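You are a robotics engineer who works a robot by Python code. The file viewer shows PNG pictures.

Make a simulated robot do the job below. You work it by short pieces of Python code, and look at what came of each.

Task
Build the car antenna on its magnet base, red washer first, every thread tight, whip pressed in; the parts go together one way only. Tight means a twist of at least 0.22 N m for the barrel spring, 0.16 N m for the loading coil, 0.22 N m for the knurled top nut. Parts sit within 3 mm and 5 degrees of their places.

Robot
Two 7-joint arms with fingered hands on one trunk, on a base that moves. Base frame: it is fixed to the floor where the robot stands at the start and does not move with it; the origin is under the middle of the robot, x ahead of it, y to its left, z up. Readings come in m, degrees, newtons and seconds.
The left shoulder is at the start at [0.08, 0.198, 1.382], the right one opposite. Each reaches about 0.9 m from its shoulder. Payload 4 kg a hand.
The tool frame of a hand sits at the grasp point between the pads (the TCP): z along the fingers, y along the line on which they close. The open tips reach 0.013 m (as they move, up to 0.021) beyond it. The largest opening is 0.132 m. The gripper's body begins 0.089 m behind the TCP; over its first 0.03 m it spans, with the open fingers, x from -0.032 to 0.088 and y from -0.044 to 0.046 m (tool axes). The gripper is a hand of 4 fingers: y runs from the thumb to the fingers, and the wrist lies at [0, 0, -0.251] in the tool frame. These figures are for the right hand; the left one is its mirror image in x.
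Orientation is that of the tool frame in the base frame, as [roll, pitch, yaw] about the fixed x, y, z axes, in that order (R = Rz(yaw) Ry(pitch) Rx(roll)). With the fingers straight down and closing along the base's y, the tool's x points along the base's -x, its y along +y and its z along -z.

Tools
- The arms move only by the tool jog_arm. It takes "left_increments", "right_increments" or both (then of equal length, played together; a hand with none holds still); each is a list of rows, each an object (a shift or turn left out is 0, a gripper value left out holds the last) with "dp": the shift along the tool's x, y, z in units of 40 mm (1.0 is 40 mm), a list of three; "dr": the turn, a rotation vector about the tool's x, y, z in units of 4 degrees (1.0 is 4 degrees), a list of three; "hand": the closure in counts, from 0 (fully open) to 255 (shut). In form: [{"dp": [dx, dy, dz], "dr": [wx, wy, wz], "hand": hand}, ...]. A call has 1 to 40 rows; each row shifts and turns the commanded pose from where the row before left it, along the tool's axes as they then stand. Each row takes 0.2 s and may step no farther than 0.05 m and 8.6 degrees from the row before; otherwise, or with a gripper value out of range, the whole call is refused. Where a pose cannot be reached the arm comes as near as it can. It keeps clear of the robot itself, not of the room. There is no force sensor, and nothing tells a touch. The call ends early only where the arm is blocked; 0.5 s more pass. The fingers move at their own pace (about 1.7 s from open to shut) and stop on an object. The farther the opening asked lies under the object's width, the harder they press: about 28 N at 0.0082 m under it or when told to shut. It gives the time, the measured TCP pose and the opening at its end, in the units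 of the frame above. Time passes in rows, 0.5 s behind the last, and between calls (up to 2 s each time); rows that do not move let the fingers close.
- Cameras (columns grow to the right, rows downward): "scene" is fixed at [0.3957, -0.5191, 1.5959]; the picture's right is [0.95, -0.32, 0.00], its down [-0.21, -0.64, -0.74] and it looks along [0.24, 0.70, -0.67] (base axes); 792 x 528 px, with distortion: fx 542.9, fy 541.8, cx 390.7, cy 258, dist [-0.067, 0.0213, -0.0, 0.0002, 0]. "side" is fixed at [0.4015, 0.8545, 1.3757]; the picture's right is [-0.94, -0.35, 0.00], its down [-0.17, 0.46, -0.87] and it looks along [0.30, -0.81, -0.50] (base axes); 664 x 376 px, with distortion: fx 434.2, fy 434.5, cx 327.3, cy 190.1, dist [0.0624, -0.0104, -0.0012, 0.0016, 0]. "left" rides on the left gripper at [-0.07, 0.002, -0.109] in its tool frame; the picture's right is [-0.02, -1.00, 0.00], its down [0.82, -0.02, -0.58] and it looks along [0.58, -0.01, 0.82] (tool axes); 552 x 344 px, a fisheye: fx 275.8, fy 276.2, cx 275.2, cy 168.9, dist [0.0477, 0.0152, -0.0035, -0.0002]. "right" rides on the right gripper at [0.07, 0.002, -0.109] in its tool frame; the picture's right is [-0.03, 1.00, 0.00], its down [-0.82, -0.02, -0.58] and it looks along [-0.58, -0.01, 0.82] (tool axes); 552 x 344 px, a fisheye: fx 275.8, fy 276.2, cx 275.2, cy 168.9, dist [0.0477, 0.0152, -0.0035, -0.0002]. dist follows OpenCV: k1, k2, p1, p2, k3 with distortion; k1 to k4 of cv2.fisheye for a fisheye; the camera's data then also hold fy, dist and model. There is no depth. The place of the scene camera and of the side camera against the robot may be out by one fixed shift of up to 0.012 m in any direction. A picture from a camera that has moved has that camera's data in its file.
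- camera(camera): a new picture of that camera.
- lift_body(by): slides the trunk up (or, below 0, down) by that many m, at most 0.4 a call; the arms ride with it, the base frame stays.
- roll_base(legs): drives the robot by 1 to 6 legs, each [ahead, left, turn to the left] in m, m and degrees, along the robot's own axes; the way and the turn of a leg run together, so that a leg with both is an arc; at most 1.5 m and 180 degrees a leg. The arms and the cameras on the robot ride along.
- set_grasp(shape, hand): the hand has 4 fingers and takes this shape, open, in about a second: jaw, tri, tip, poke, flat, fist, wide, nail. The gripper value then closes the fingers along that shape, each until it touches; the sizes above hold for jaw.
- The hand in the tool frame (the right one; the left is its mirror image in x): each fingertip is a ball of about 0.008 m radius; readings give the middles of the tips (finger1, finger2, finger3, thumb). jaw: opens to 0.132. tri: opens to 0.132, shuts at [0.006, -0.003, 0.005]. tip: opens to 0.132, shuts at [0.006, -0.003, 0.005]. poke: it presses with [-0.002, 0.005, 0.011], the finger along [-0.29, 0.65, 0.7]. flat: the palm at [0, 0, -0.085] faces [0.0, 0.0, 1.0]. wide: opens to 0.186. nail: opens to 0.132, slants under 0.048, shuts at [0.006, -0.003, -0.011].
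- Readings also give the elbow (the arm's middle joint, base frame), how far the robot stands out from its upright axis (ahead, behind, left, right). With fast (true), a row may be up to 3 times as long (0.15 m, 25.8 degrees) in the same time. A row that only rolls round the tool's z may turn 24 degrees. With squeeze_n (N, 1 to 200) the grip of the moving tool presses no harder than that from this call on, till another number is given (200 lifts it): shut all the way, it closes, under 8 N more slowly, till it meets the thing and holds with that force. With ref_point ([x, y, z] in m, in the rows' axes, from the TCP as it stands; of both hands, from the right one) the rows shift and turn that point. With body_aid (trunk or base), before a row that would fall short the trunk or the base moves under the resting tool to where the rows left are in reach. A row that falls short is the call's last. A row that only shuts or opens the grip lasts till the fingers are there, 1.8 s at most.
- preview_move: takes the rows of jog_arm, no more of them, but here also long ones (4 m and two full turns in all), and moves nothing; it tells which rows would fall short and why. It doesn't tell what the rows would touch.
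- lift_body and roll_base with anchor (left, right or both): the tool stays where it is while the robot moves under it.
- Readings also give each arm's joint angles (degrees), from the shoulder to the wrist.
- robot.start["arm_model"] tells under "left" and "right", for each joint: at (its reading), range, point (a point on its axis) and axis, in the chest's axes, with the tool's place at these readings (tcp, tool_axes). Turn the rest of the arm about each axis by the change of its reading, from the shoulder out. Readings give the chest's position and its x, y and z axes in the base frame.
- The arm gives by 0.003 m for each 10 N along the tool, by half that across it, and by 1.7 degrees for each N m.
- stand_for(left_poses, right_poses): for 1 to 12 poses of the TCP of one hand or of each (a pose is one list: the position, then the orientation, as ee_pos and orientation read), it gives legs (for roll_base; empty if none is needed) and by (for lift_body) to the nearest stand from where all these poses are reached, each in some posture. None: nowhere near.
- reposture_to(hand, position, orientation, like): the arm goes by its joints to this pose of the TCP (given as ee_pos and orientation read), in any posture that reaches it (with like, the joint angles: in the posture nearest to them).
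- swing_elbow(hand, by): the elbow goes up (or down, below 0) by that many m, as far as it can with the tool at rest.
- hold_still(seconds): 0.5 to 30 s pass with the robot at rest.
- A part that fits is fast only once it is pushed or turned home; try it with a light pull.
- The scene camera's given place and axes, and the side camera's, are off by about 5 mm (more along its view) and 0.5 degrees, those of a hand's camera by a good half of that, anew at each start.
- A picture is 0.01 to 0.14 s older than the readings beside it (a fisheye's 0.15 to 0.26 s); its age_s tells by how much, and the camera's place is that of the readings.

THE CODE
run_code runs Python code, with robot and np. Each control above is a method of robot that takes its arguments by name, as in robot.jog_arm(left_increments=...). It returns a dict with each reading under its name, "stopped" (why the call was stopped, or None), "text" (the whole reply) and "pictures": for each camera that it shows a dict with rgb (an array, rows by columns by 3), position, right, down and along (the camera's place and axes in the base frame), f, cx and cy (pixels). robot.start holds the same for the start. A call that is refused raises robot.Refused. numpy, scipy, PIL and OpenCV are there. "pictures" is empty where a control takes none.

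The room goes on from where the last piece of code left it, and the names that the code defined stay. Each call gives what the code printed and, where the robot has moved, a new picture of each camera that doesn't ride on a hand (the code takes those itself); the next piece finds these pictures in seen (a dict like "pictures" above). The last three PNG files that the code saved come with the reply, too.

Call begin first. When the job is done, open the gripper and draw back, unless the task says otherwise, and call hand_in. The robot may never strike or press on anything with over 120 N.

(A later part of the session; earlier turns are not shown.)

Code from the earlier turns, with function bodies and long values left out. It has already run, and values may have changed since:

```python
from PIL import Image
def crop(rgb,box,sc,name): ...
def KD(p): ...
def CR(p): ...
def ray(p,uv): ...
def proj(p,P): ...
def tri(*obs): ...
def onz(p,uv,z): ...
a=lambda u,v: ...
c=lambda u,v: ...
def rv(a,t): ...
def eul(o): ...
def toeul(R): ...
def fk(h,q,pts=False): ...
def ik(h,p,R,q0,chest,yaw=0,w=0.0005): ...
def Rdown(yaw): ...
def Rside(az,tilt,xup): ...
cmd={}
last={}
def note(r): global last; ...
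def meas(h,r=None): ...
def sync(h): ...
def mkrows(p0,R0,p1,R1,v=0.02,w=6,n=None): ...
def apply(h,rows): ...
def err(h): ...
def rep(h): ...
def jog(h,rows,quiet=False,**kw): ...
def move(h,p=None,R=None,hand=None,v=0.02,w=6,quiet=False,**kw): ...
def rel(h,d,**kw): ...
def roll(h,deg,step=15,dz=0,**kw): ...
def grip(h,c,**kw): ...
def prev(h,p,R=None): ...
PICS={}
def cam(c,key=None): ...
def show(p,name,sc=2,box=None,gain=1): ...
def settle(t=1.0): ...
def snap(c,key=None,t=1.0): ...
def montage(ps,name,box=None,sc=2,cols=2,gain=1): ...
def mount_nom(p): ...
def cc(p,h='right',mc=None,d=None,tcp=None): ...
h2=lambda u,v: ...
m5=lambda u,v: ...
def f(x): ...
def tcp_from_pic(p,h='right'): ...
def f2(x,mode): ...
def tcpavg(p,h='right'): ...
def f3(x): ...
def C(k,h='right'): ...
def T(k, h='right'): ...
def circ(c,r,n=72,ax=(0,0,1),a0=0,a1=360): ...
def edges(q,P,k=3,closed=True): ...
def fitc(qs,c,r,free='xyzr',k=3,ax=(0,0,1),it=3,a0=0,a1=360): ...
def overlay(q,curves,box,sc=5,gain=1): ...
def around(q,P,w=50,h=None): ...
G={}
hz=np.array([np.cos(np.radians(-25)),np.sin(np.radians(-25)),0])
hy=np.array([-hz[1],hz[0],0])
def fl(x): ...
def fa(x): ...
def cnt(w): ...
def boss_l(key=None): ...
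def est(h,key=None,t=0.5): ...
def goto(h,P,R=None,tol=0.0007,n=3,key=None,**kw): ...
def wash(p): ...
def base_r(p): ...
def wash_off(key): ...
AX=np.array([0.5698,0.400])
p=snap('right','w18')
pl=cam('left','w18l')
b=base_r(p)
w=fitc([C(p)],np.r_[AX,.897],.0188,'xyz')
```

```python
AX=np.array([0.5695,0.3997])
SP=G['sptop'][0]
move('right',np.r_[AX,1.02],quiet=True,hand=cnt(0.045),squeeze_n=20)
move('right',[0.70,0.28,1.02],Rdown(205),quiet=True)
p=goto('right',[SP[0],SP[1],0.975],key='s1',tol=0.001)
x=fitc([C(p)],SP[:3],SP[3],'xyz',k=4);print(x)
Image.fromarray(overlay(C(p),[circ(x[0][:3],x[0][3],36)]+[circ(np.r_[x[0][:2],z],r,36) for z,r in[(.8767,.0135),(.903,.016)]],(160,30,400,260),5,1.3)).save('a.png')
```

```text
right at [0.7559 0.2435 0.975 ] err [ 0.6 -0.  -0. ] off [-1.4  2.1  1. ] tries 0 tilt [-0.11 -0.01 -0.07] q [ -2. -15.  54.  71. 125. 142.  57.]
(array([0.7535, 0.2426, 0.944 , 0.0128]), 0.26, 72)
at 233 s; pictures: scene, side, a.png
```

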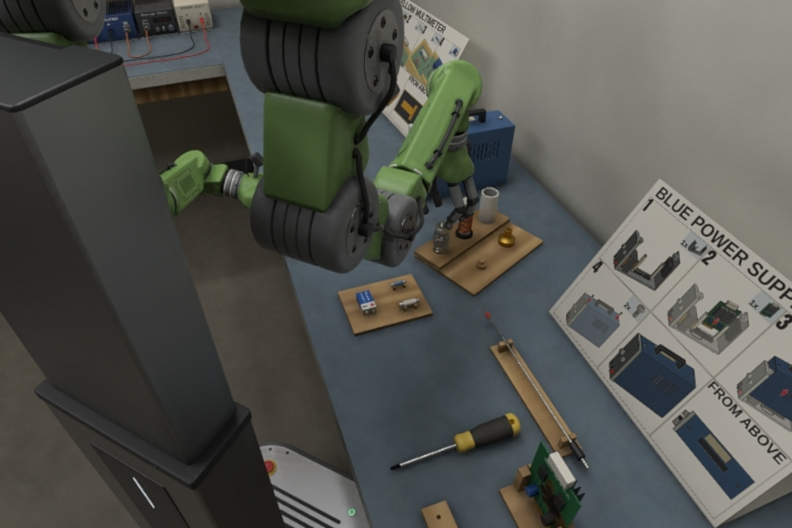

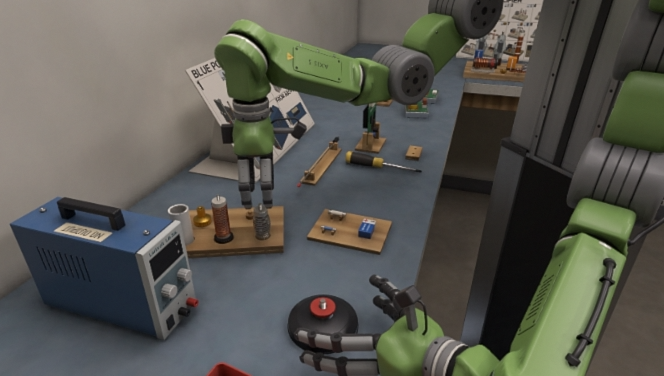

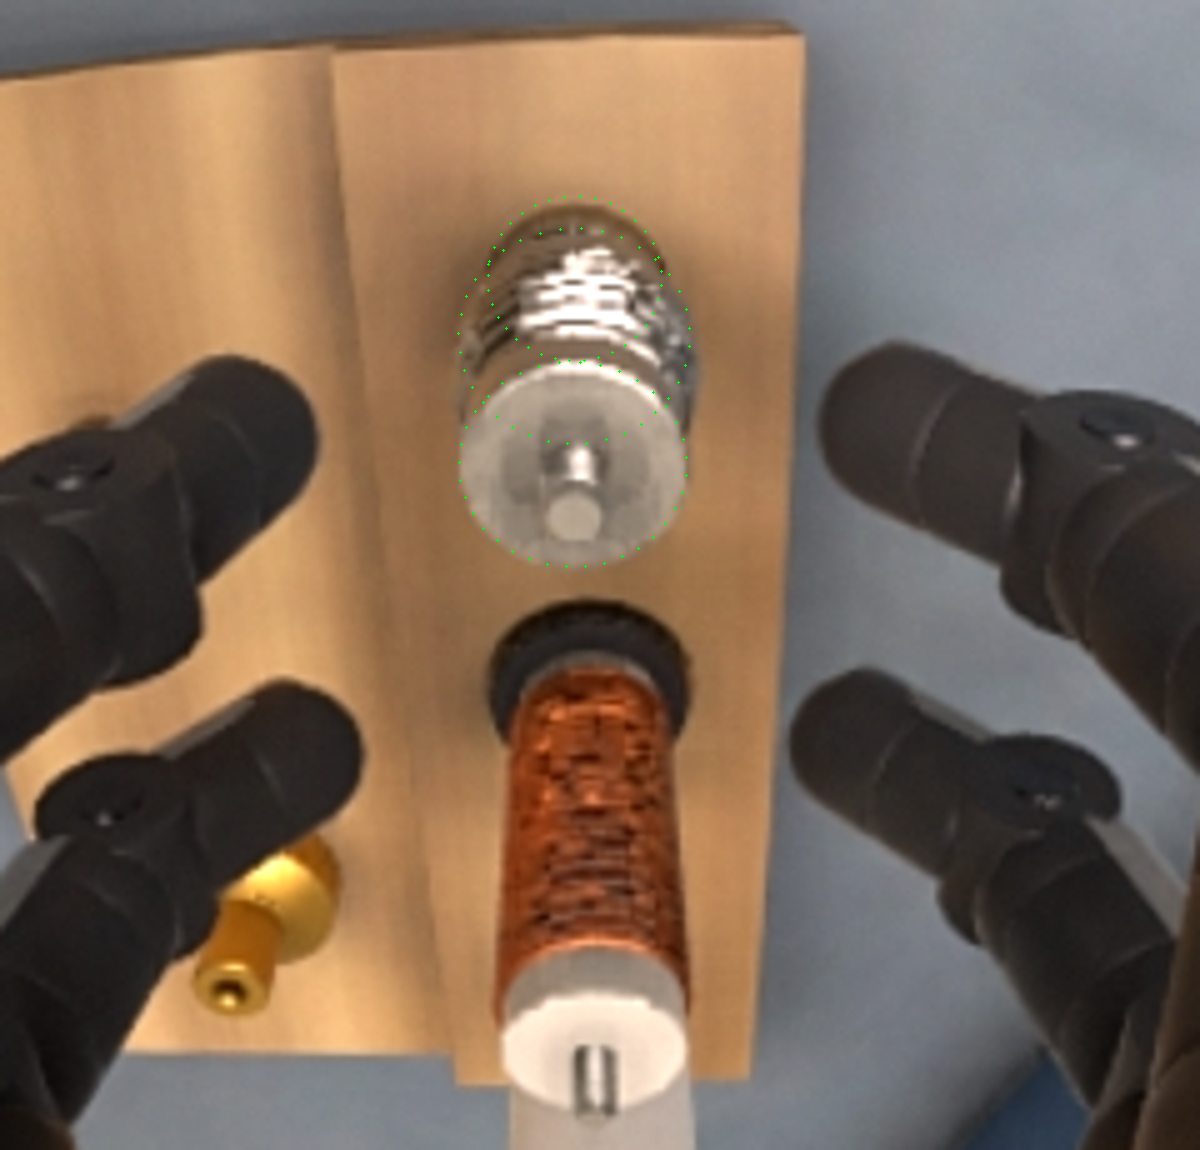

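```python
x=fitc([C('s1'),C('r1'),C('r2'),C('r3')],SP[:3],SP[3],'xyzr',k=3);print(x);SP=x[0];print(fitc([C('s1')],SP[:3],SP[3],'xyr'))
q=C('l2','left')
cv=[circ(np.r_[SP[:2],z],r,30) for z,r in[(.8767,.013),(.905,.0165),(.9394,.013)]]
Image.fromarray(overlay(q,cv,(225,0,365,70),9,1.3)).save('a.png')
p=goto('right',[SP[0],SP[1],0.912],key='s2',v=0.01)
x=fitc([T(p)],[0,0,-.0274],SP[3],'xyz',k=5);print(x)
Image.fromarray(overlay(T(p),[circ(x[0][:3],x[0][3],36)],(160,60,400,290),4,1.3)).save('b.png')
```

```text
(array([0.7554, 0.2434, 0.9397, 0.013 ]), 0.25, 282)
(array([0.7555, 0.2435, 0.9397, 0.0132]), 0.27, 72)
right at [0.7568 0.244  0.9112] err [ 1.4  0.6 -0.8] off [-1.7  2.6  0.9] tries 3 tilt [-0.09  0.   -0.1 ] q [ -2. -10.  41.  72. 134. 128.  67.]
(array([ 0.0018,  0.0007, -0.0283,  0.013 ]), 0.28, 63)
at 238 s; pictures: scene, side, a.png, b.png
```

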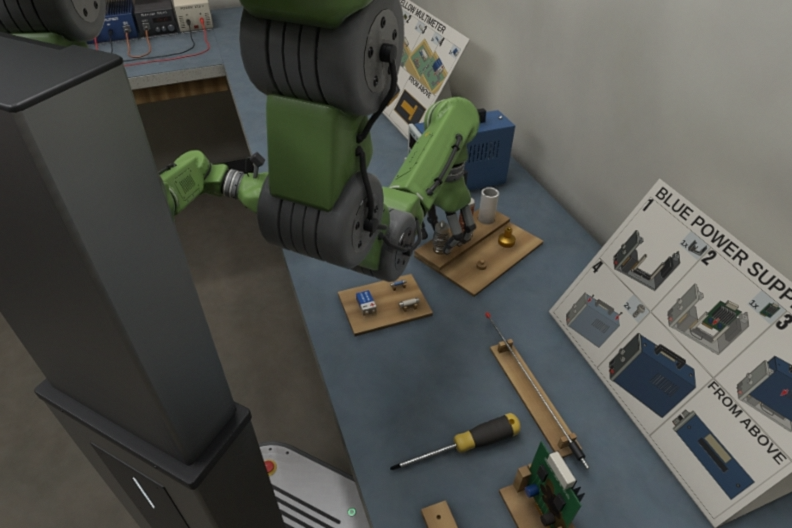

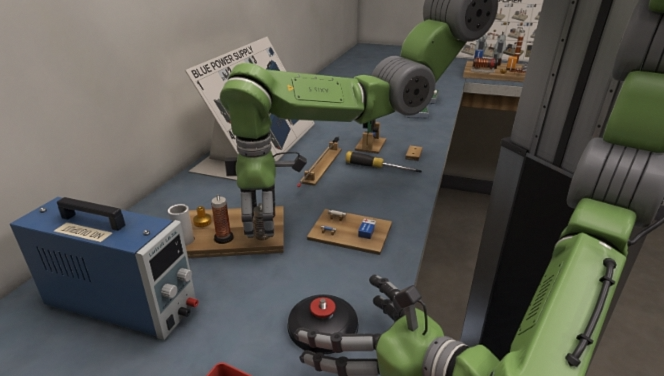

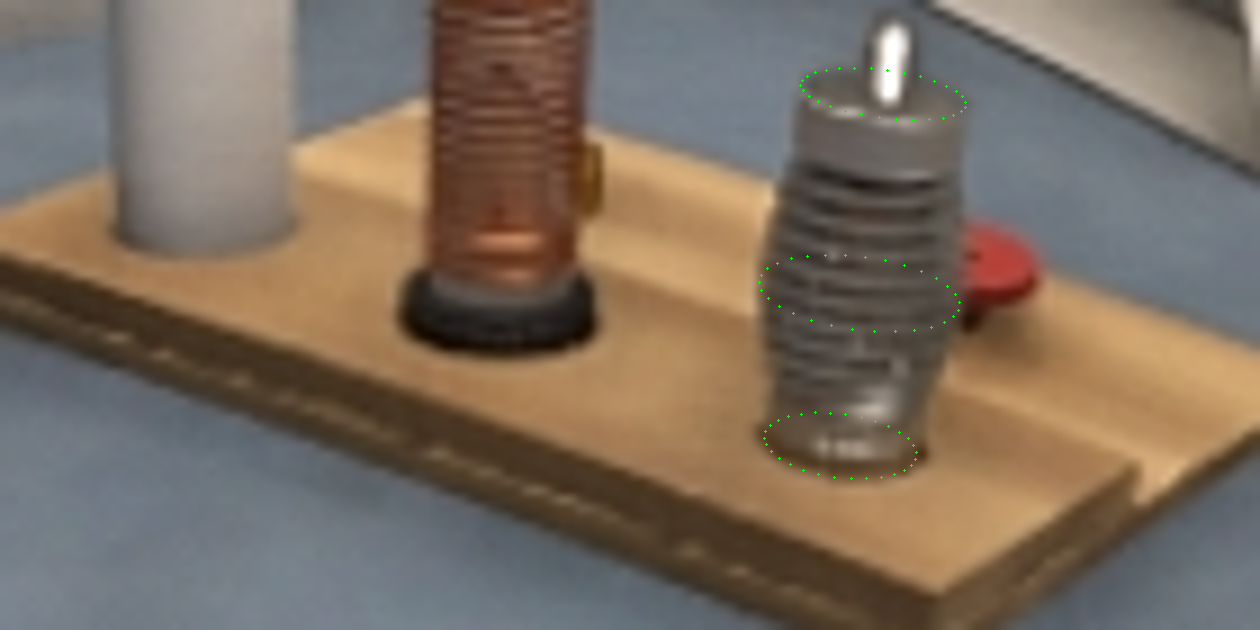

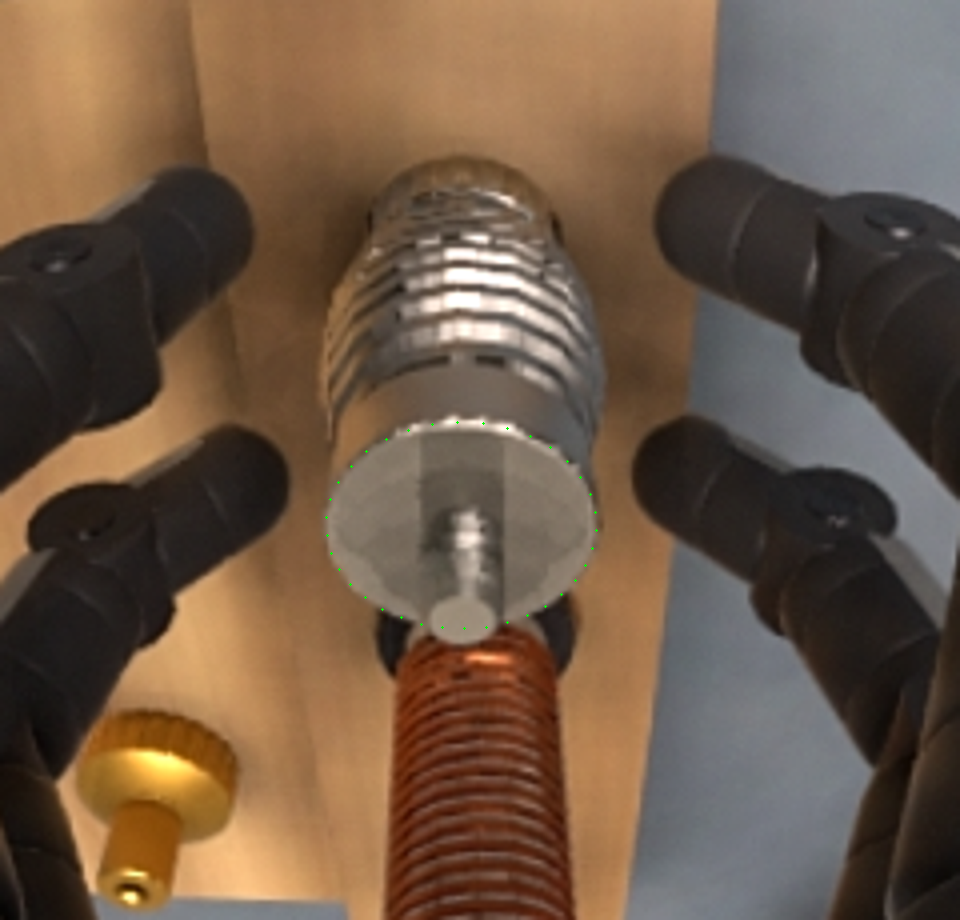

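```python
def servo(fn,n=6,tol=0.0004,g=1.0,h='right'):
    for i in range(n+1):
        p=snap(h,'sv',.5);e=np.array(fn(p),float);print('  e',(e*1000).round(2))
        if np.linalg.norm(e)<tol or i==n: break
        rel(h,cmd[h][1]@e*g,quiet=True)
    return p
def e_sp(p):
    x=fitc([T(p)],[0.001,0,-.0283],.0131,'xy',k=5)[0];return [x[0],x[1],0]
p=servo(e_sp);rep('right')
```

```text
e [1.9  0.71 0.  ]
  e [-0.78  0.22  0.  ]
  e [-0.7   0.25  0.  ]
  e [ 0.62 -0.33  0.  ]
  e [-1.42 -0.02  0.  ]
  e [ 1.36 -0.61  0.  ]
  e [-0.01  0.38  0.  ]
right pos [0.7554 0.2436 0.9102] ori [-179.9, 0.0, -155.0] err mm [ 1.3 -2.8 -1.8] deg [ 0.1 -0.  -0. ] w 0.0456 q [ -2. -11.  41.  72. 135. 128.  67.] t 244.3
at 244 s; pictures: scene, side
```

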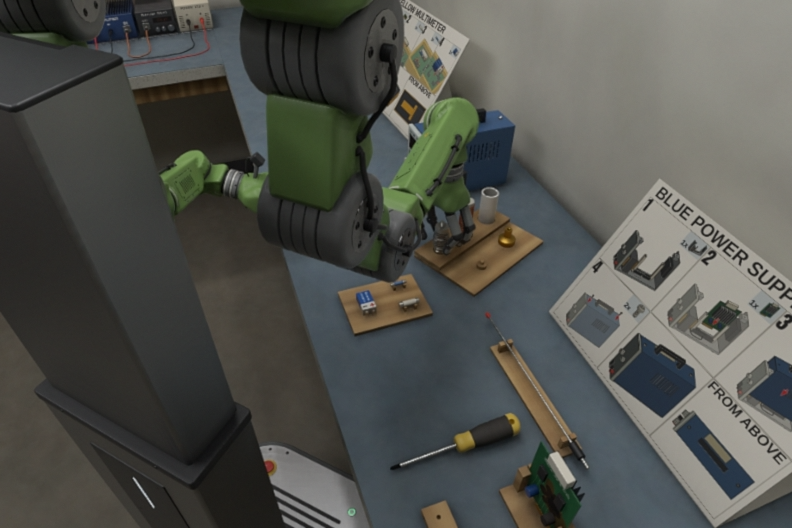

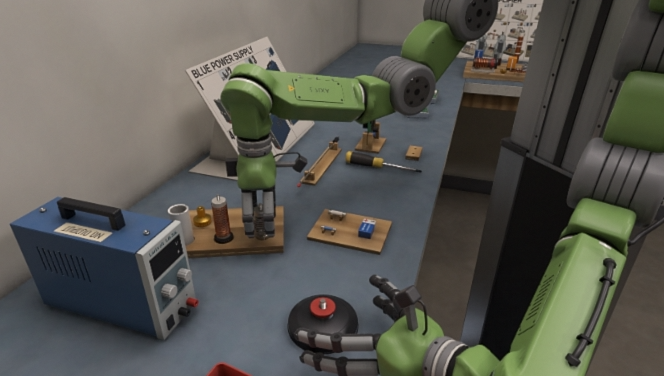

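```python
def tips(): 
    a=np.array(last['right_fingertips']);return 'w',last['right_width'],'y',a[:,1].tolist(),'z',a[:,2].tolist()
grip('right',cnt(0.024),quiet=True)
grip('right',255,squeeze_n=15,quiet=True);p=snap('right','s3',1.5);print(tips())
print(fitc([T(p)],[0,0,-.0283],.0131,'xyz',k=5))
rel('right',[0,0,0.025],v=0.004,quiet=True);p2=snap('right','s4',1.5);print(tips())
print(fitc([T(p2)],[0,0,-.0283],.0131,'xyz',k=5))
montage([p,p2],'a.png',box=(190,70,360,250),sc=4,gain=1.3)
```

```text
('w', 0.0125, 'y', [0.0112, 0.0112, -0.0118, -0.0109], 'z', [0.0034, 0.0035, 0.0045, 0.0035])
(array([ 0.0007, -0.0004, -0.0302,  0.0131]), 0.32, 63)
('w', 0.0118, 'y', [0.0112, 0.0112, -0.0121, -0.0109], 'z', [0.0034, 0.0035, 0.0037, 0.0035])
(array([ 0.0011, -0.0005, -0.0303,  0.0131]), 0.29, 64)
at 252 s; pictures: scene, side, a.png
```

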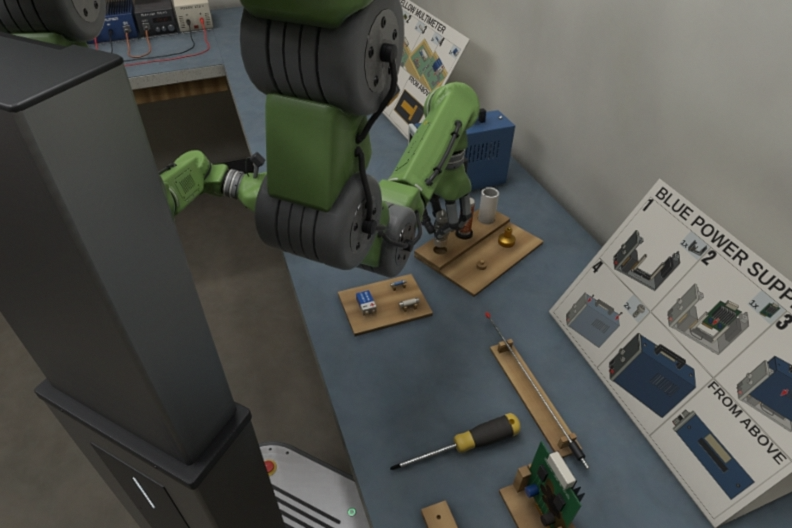

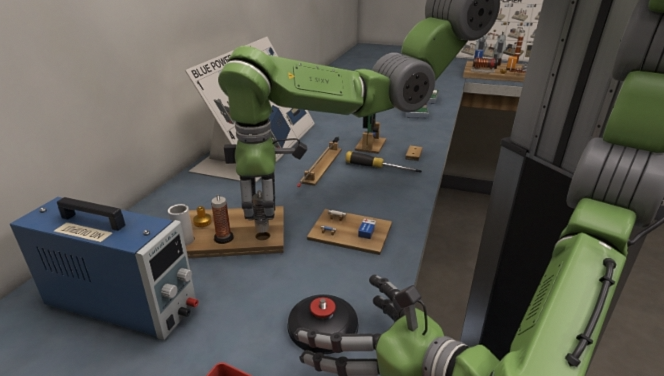

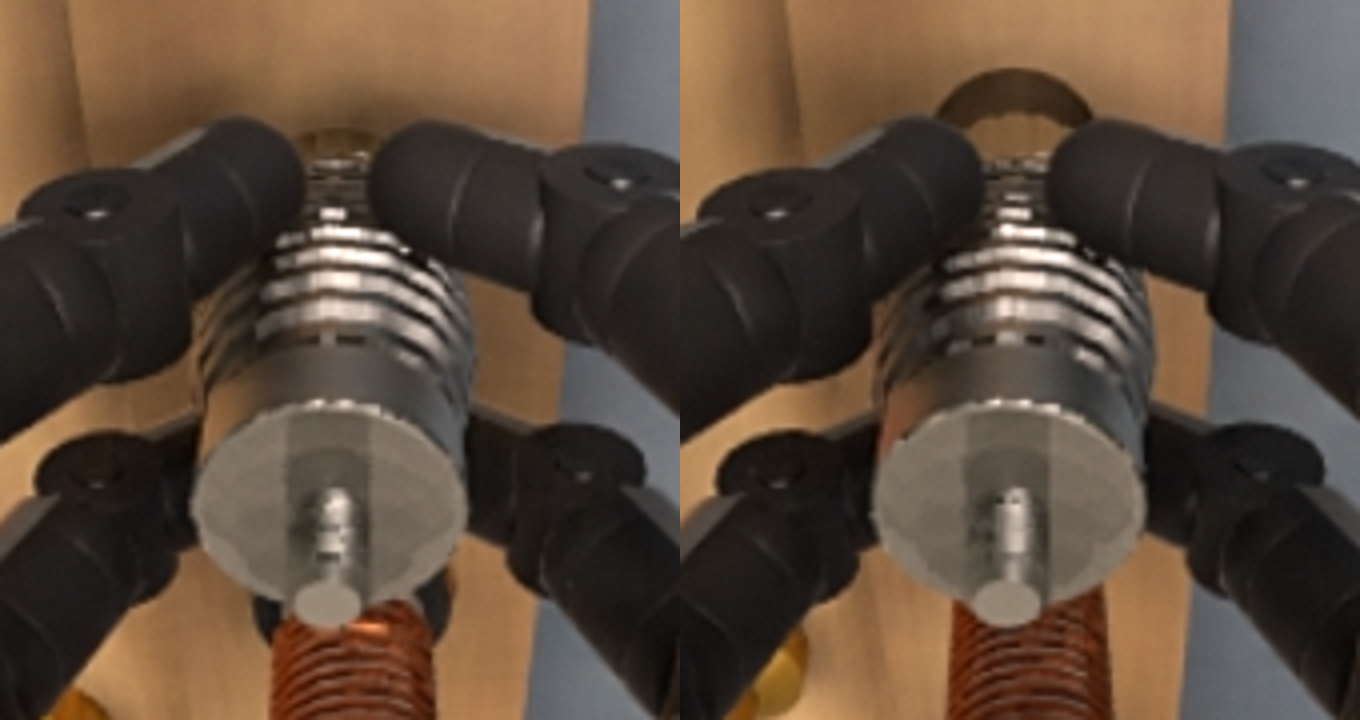

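```python
move('right',[0.75,0.245,0.975],v=0.008,quiet=True)
move('right',np.r_[AX,0.975],v=0.012,quiet=True)
p=goto('right',np.r_[AX,0.968],key='s5',tol=0.001,n=1);pl=cam('left','s5l');print(tips())
for k,d in(('s6',-90),('s7',-90),('s8',-45)):
    roll('right',d,step=10,quiet=True);p=snap('right',k);cam('left',k+'l');rep('right')
montage([PICS[k+'l'] for k in['s5','s6','s7','s8']],'a.png',box=(215,10,335,150),sc=5,gain=1.3,cols=2)
show(PICS['s8'],'b.png',4,(130,10,430,250),1.3)
```

```text
right at [0.569  0.3998 0.9694] err [-0.5  0.1  1.4] off [-0.9  2.2  0.9] tries 1 tilt [-0.05 -0.01  0.07] q [-35.   4.  37.  68. 126. 140.  91.]
('w', 0.0121, 'y', [0.0112, 0.0112, -0.0115, -0.0109], 'z', [0.0034, 0.0035, 0.0046, 0.0035])
right pos [0.5691 0.4006 0.9683] ori [-180.0, -0.3, -65.1] err mm [ 1.  -1.4 -2.1] deg [-0.   0.3  0.1] w 0.0119 q [-35.  -1.  49.  57. 131. 133.   6.] t 264.5
right pos [0.57   0.3993 0.9725] ori [179.9, 0.0, 24.9] err mm [ 1.9 -2.7  2.1] deg [-0.1 -0.   0.1] w 0.0119 q [-35.  -6.  62.  44. 136. 125. -79.] t 267.8
right pos [0.5684 0.4009 0.97  ] ori [179.6, 0.2, 69.8] err mm [ 0.3 -1.1 -0.4] deg [-0.4 -0.2  0.2] w 0.0119 q [ -35.   -7.   67.   38.  138.  122. -122.] t 271.1
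at 271 s; pictures: scene, side, a.png, b.png
```

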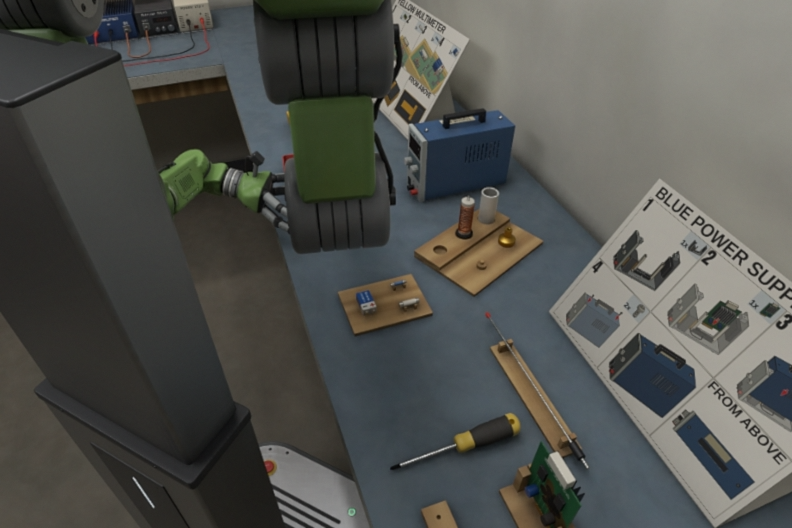

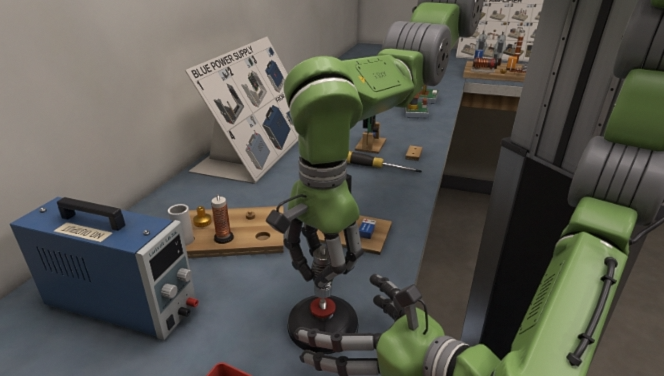

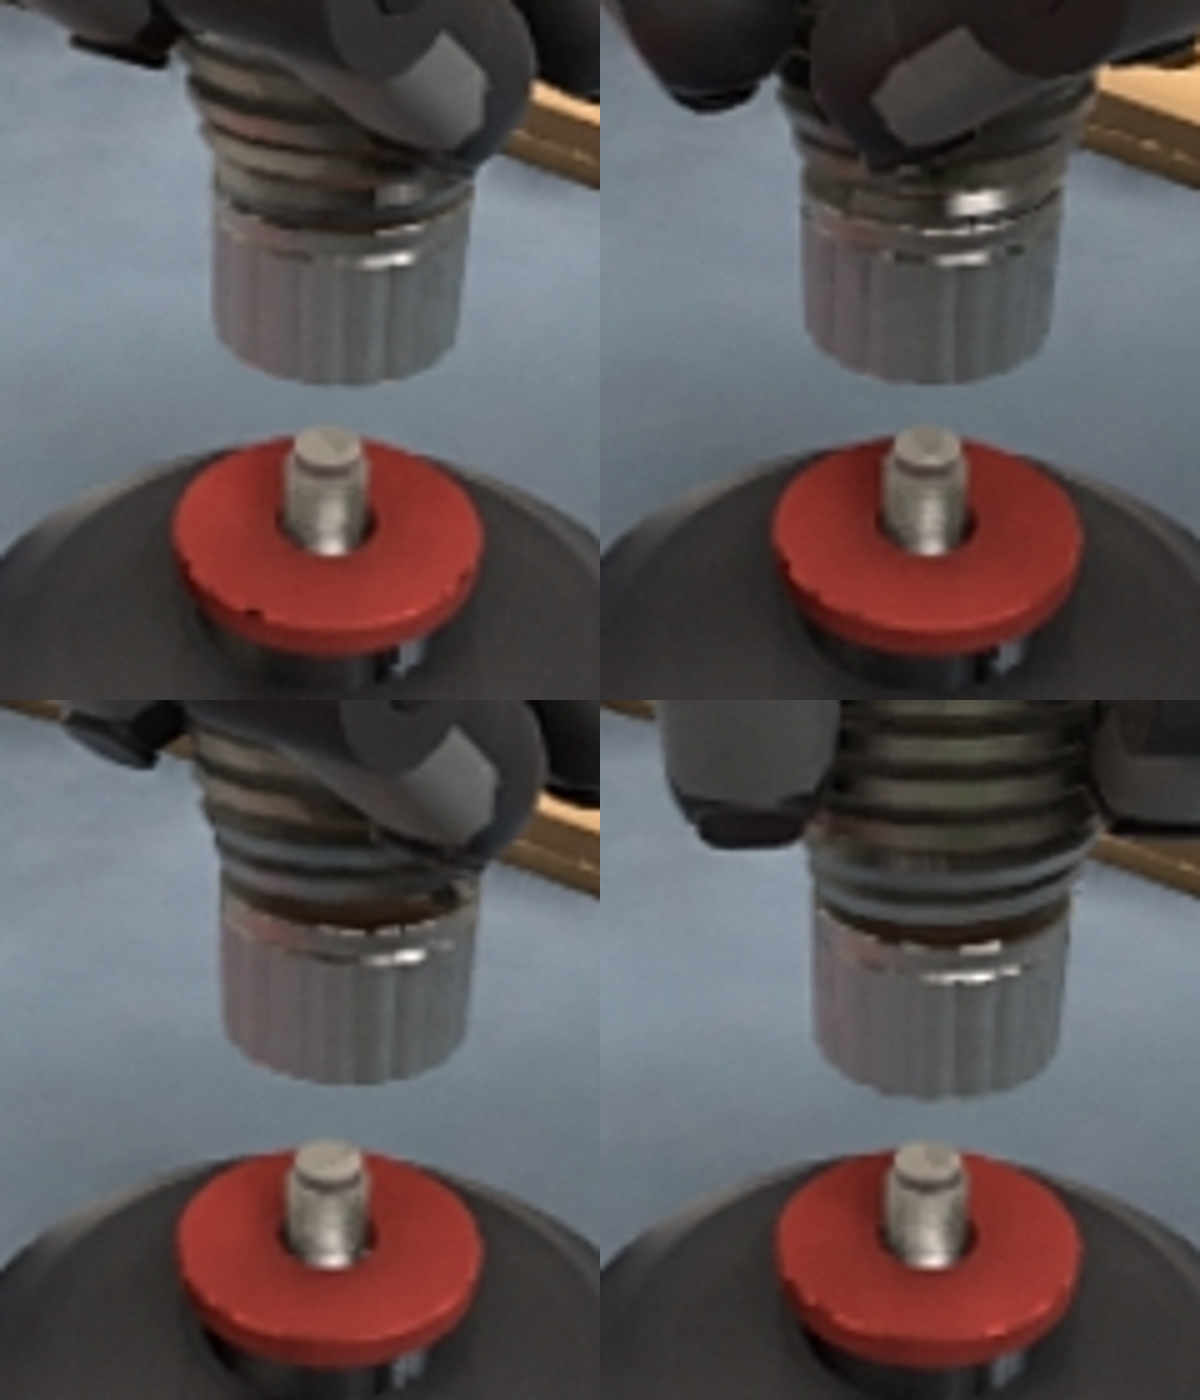

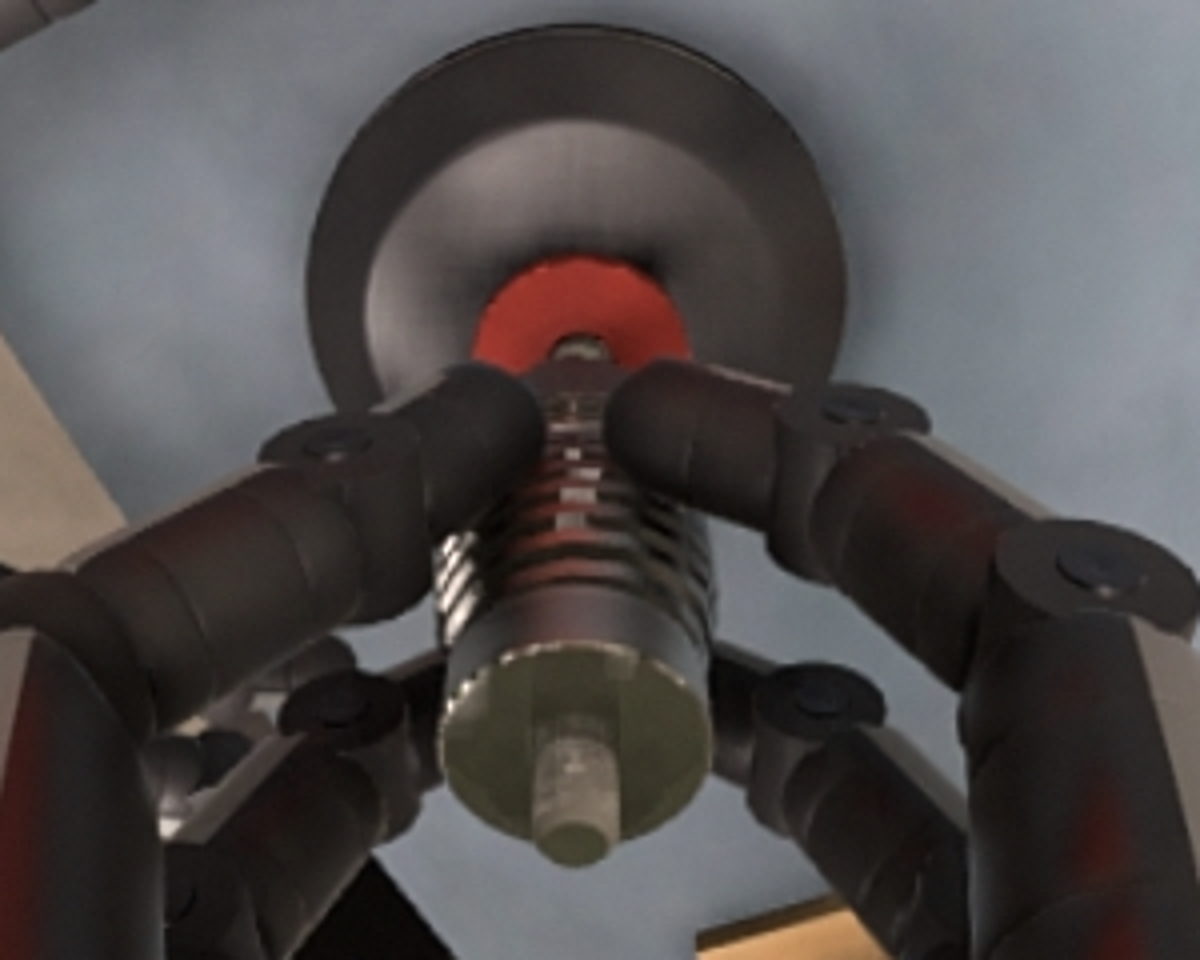

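```python
def sp_meas(k):
    p=PICS[k];pl=PICS[k+'l'];t,R=tcpavg(p);q=C(pl,'left')
    b=fitc([C(p)],np.r_[AX,.8711],.0537,'xy',k=4)[0]
    st=fitc([q],np.r_[AX,.9099],.004,'xy',k=3)[0]
    sb=fitc([q],np.r_[AX,t[2]-.0425],.013,'xy',k=5,a0=60,a1=250)
    hand=(t+R@[0,0,.0425]-b[:3])[:2]
    d=(sb[0]-st)[:2]
    print(k,'hand-base',(hand*1000).round(2),'lat',round(hand@hy[:2]*1000,2),'| left: lat',round(d@hy[:2]*1000,2),'depth',round(d@hz[:2]*1000,2),sb[1:],st)
    return hand,d,R,overlay(q,[circ(st[:3],.004,18),circ(sb[0][:3],.013,36)],(215,10,335,150),5,1.3)
A=[];B=[];ims=[]
for k in['s5','s6','s7','s8']:
    hand,d,R,im=sp_meas(k);A.append([hy@R[:,0],hy@R[:,1],1]);B.append((d-hand)@hy[:2]);ims.append(im)
print(np.linalg.lstsq(np.array(A),np.array(B)*1000,rcond=None)[:2])
Image.fromarray(np.hstack(ims[2:])).save('a.png')
```

```text
s5 hand-base [1.95 0.19] lat 1.0 | left: lat -0.34 depth -0.42 (0.21, 72) [0.5708 0.3994 0.9099 0.004 ]
s6 hand-base [0.16 1.94] lat 1.83 | left: lat 0.61 depth 0.7 (0.21, 72) [0.5708 0.3994 0.9099 0.004 ]
s7 hand-base [-1.62 -1.87] lat -2.38 | left: lat -1.11 depth -0.89 (0.24, 72) [0.5718 0.3992 0.9099 0.004 ]
s8 hand-base [-0.75 -1.87] lat -2.01 | left: lat -0.29 depth -0.45 (0.27, 71) [0.5718 0.3991 0.9099 0.004 ]
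(array([ 1.7614,  0.0682, -0.0342]), array([0.]))
at 271 s; pictures: a.png
```

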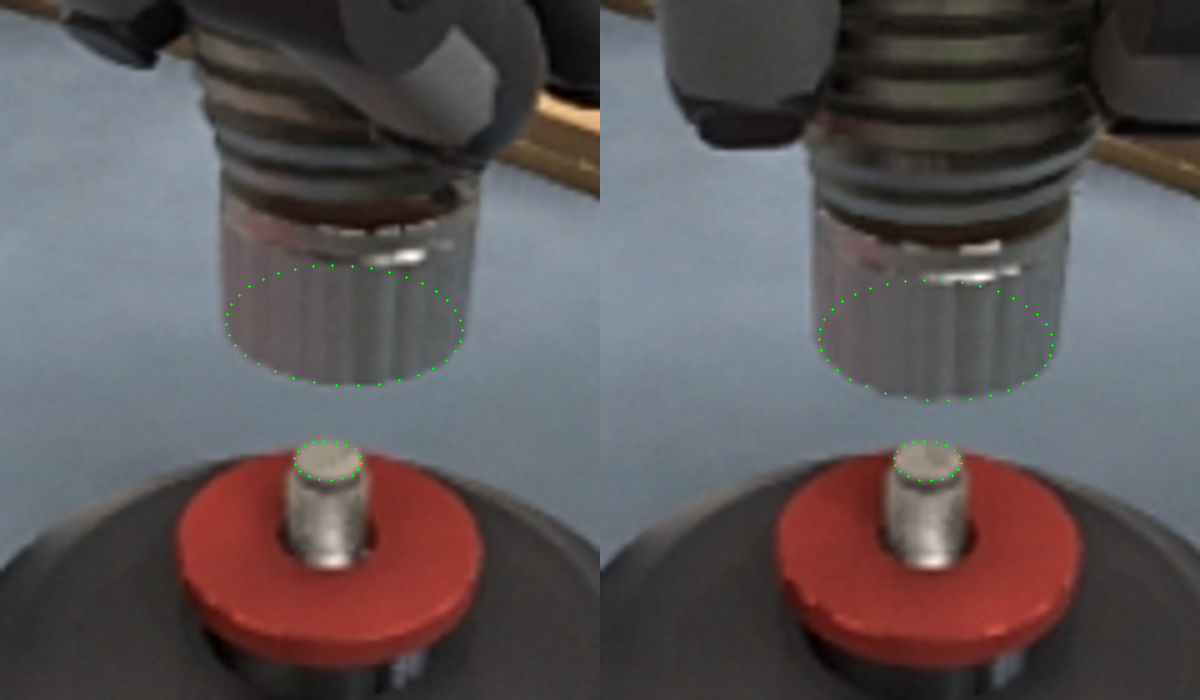

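```python
def sp_look(k,t=.5):
    p=snap('right',k,t);pl=cam('left',k+'l');hand,d,R,im=sp_meas(k)
    top=fitc([T(p)],[0.001,0,-.0303],.0131,'xyz',k=4)[0]
    print('   tcp',tcpavg(p)[0],'cmdz',round(cmd['right'][0][2],4),'top in hand',top[:3],'depth by right',round((hand+R[:2,0]*.00176)@hz[:2]*1000,2),'J7',last['right_joint angles'][6],'ori err',err('right')[1].round(2))
    return im
rel('right',[0,0,-0.013],v=0.003,quiet=True);im=sp_look('s9')
Image.fromarray(im).save('a.png')
```

```text
s9 hand-base [-0.76 -1.93] lat -2.07 | left: lat -1.74 depth 3.73 (0.27, 69) [0.5688 0.402  0.9099 0.004 ]
   tcp [0.569  0.4    0.9566] cmdz 0.9574 top in hand [ 0.0016 -0.0002 -0.0307] depth by right -0.02 J7 -120.2 ori err [-0.4 -0.2  0.3]
at 273 s; pictures: scene, side, a.png
```

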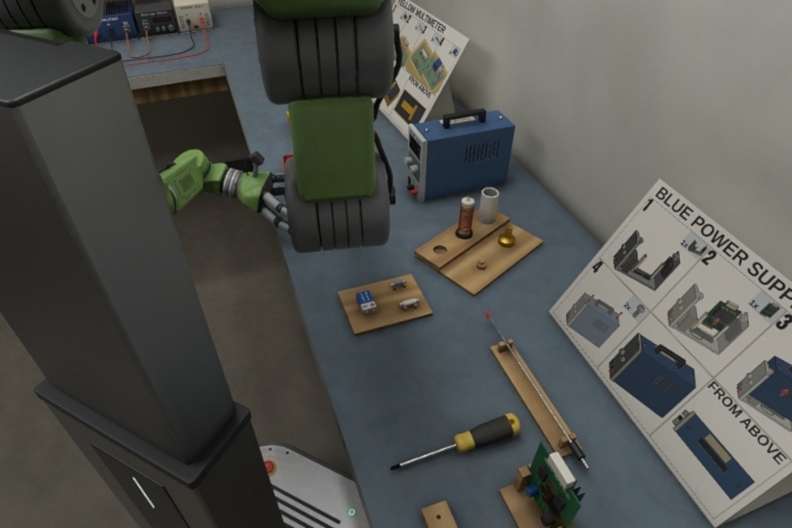

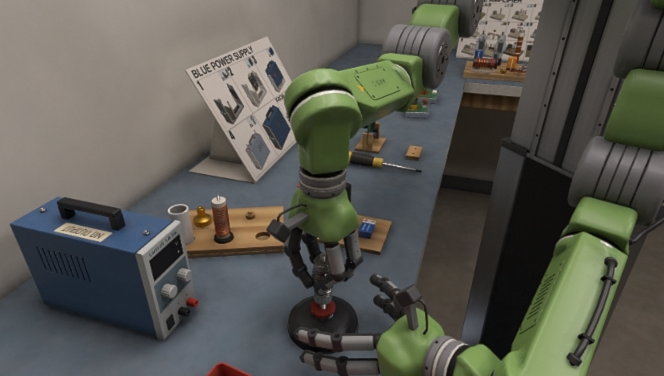

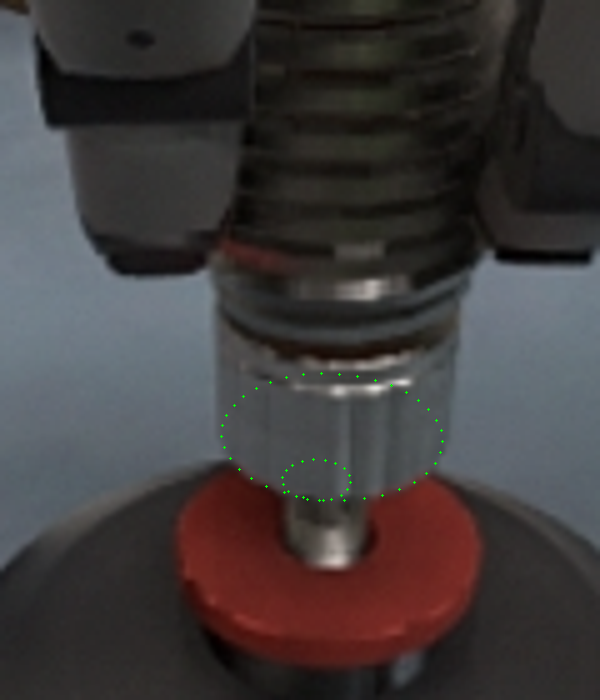

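```python
def sp_z(k):
    # height of the spring's lower edge in the left picture, against the washer
    q=C(k+'l','left');t=tcpavg(PICS[k])[0]
    w=fitc([q],np.r_[AX,.8975],.0188,'xy',k=3,a0=60,a1=250)[0]
    best=None
    for z0 in np.arange(max(.8975,t[2]-.046),t[2]-.036,.002):
        s_=fitc([q],np.r_[w[:2],z0],.0131,'z',k=2,a0=85,a1=225)
        sc=s_[2]/(s_[1]+.2)
        if best is None or sc>best[0]: best=(sc,s_)
    return best[1][0][2]-.8975
def look2(k,t=.5):
    p=snap('right',k,t);pl=cam('left',k+'l')
    top=fitc([T(p)],[0.001,0,-.0303],.0131,'xyz',k=4)[0];tt=tcpavg(p)[0]
    print(k,'tcp',tt,'cmd-tcp',((cmd['right'][0]-tt)*1000).round(1),'top',top[:3],'gap mm',round(sp_z(k)*1000,1),'J7',last['right_joint angles'][6],'ori',err('right')[1].round(2),'w',last['right_width'])
for i in range(4):
    rel('right',[0,0,-0.0025],v=0.00125,quiet=True);look2('t%d'%i)
montage([PICS['t%dl'%i] for i in range(4)],'a.png',box=(235,50,325,150),sc=4,gain=1.4,cols=4)
```

```text
t0 tcp [0.5697 0.4001 0.9548] cmd-tcp [-1.6  1.9  0.1] top [ 0.0017 -0.0001 -0.0309] gap mm 16.7 J7 -119.9 ori [-0.4 -0.2  0.2] w 0.012
numpy/_core/fromnumeric.py:3860: RuntimeWarning: Mean of empty slice.
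  return _methods._mean(a, axis=axis, dtype=dtype,
numpy/_core/_methods.py:144: RuntimeWarning: invalid value encountered in scalar divide
  ret = ret.dtype.type(ret / rcount)
t1 tcp [0.5698 0.4003 0.9516] cmd-tcp [-1.7  1.7  0.8] top [ 0.0016 -0.0001 -0.0308] gap mm 8.1 J7 -119.7 ori [-0.4 -0.2  0.2] w 0.012
t2 tcp [0.5688 0.3999 0.9501] cmd-tcp [-0.7  2.1 -0.3] top [ 0.0015 -0.0001 -0.0307] gap mm 12.7 J7 -119.5 ori [-0.4 -0.2  0.2] w 0.012
t3 tcp [0.5688 0.3997 0.9477] cmd-tcp [-0.7  2.3 -0.3] top [ 0.0017 -0.0001 -0.0309] gap mm 10.7 J7 -119.3 ori [-0.4 -0.2  0.2] w 0.012
at 279 s; pictures: scene, side, a.png
```

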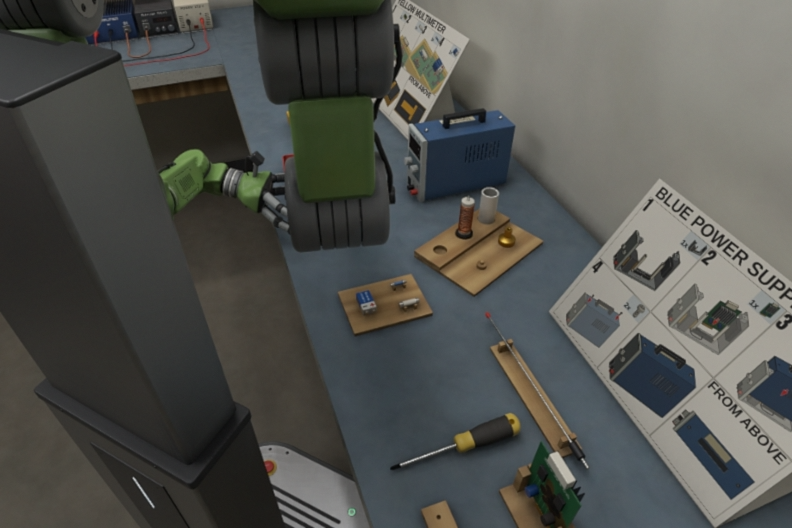

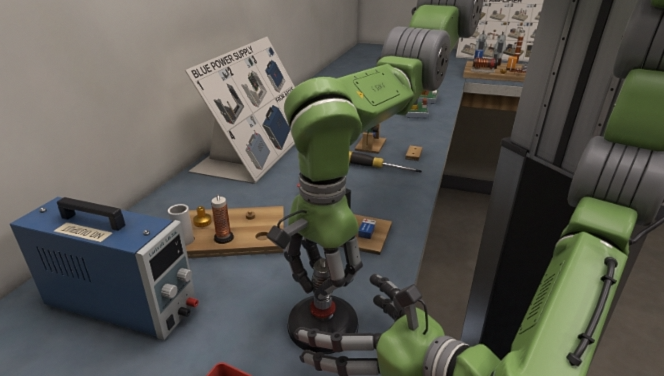

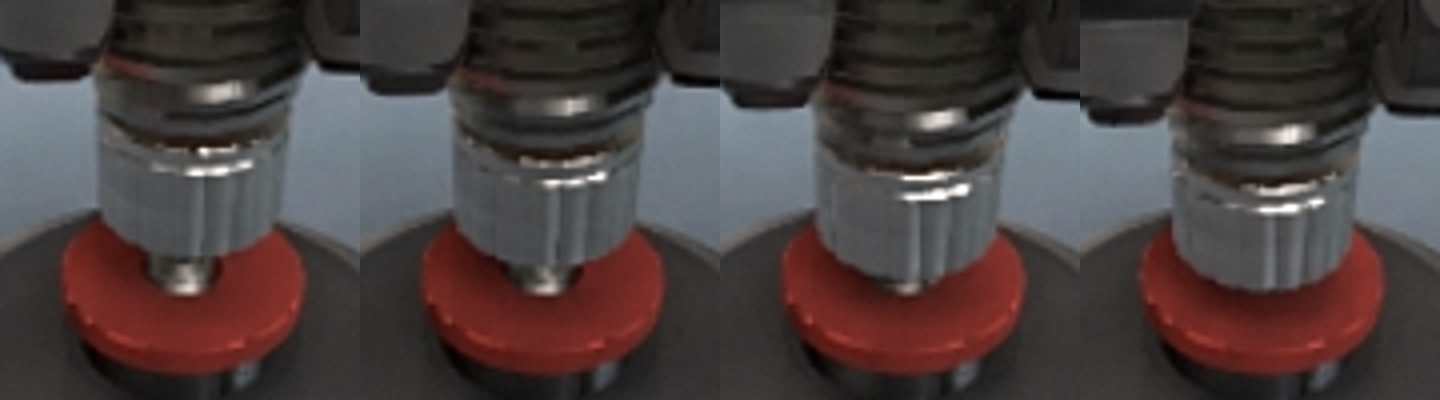

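```python
import warnings;warnings.filterwarnings('ignore')
for i in range(4,7):
    rel('right',[0,0,-0.0015],v=0.0015,quiet=True);look2('t%d'%i)
montage([PICS['t%dl'%i] for i in range(3,7)],'a.png',box=(235,50,325,150),sc=4,gain=1.4,cols=4)
```

```text
t4 tcp [0.5701 0.3999 0.9463] cmd-tcp [-2.   2.1 -0.4] top [ 0.0011  0.0005 -0.0306] gap mm 9.5 J7 -119.1 ori [-0.4 -0.1  0.3] w 0.0122
t5 tcp [0.5701 0.4    0.9461] cmd-tcp [-2.   2.  -1.7] top [ 0.0011  0.0005 -0.0308] gap mm 6.1 J7 -119.1 ori [-0.4 -0.1  0.3] w 0.0123
t6 tcp [0.57   0.4007 0.9462] cmd-tcp [-1.9  1.3 -3.3] top [ 0.0012  0.0006 -0.0309] gap mm 6.1 J7 -119.0 ori [-0.4 -0.   0.3] w 0.0123
at 282 s; pictures: scene, side, a.png
```

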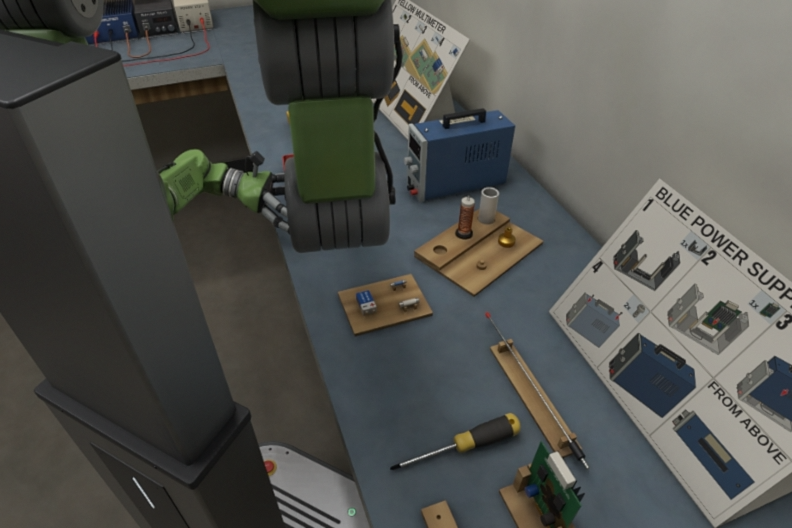

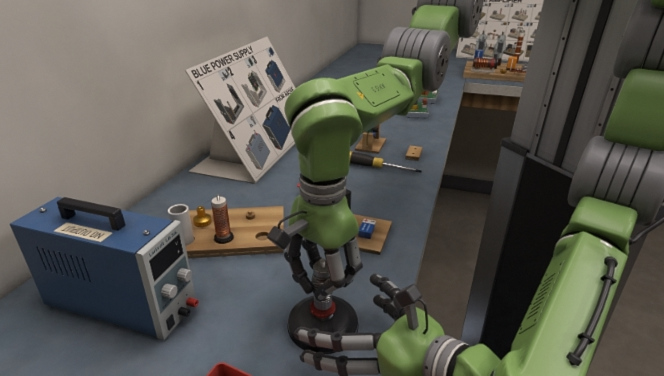

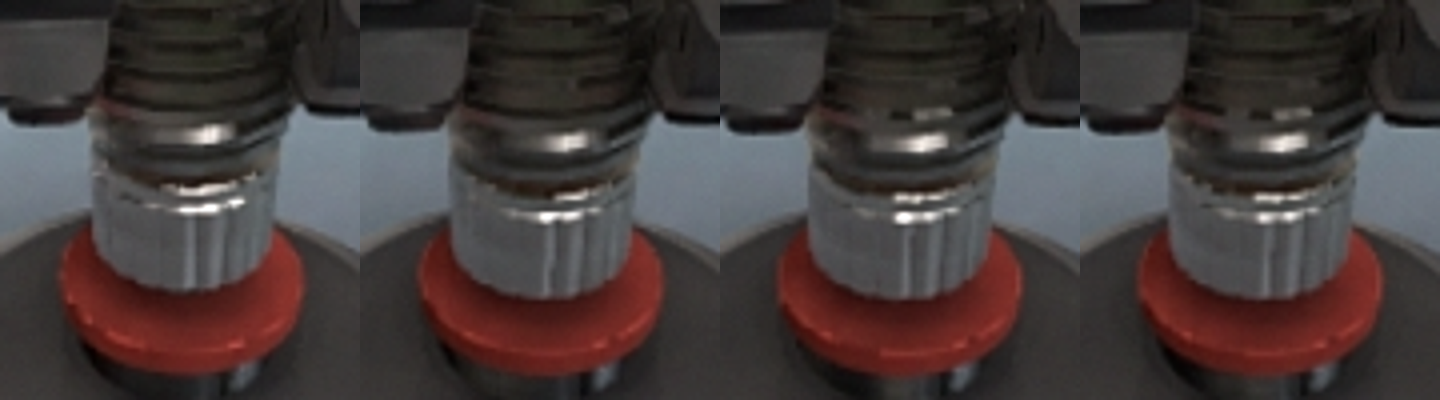

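```python
rel('right',[0,0,0.0015],quiet=True)
for i in range(3):
    roll('right',90,step=10,dz=0.0005,quiet=True);look2('u%d'%i)
montage([PICS[k+'l'] for k in['t6','u0','u1','u2']],'a.png',box=(235,50,325,150),sc=4,gain=1.4,cols=4)
montage([PICS[k] for k in['t6','u0','u1','u2']],'b.png',box=(215,70,335,240),sc=3,gain=1.4,cols=4)
```

```text
u0 tcp [0.5694 0.4008 0.9454] cmd-tcp [-1.3  1.2 -1.5] top [-0.0015  0.0004 -0.0278] gap mm 5.8 J7 -32.7 ori [0.2 0.  0.1] w 0.0121
u1 tcp [0.5701 0.4004 0.9459] cmd-tcp [-2.   1.6 -2.6] top [ 0.0012  0.0001 -0.0309] gap mm 5.5 J7 53.7 ori [ 0.2 -0.1  0.2] w 0.0123
u2 tcp [0.57   0.3995 0.9452] cmd-tcp [-1.9  2.5 -2.3] top [ 0.0003  0.0002 -0.0304] gap mm 5.3 J7 140.4 ori [-0.1 -0.4 -0.2] w 0.0123
at 292 s; pictures: scene, side, a.png, b.png
```

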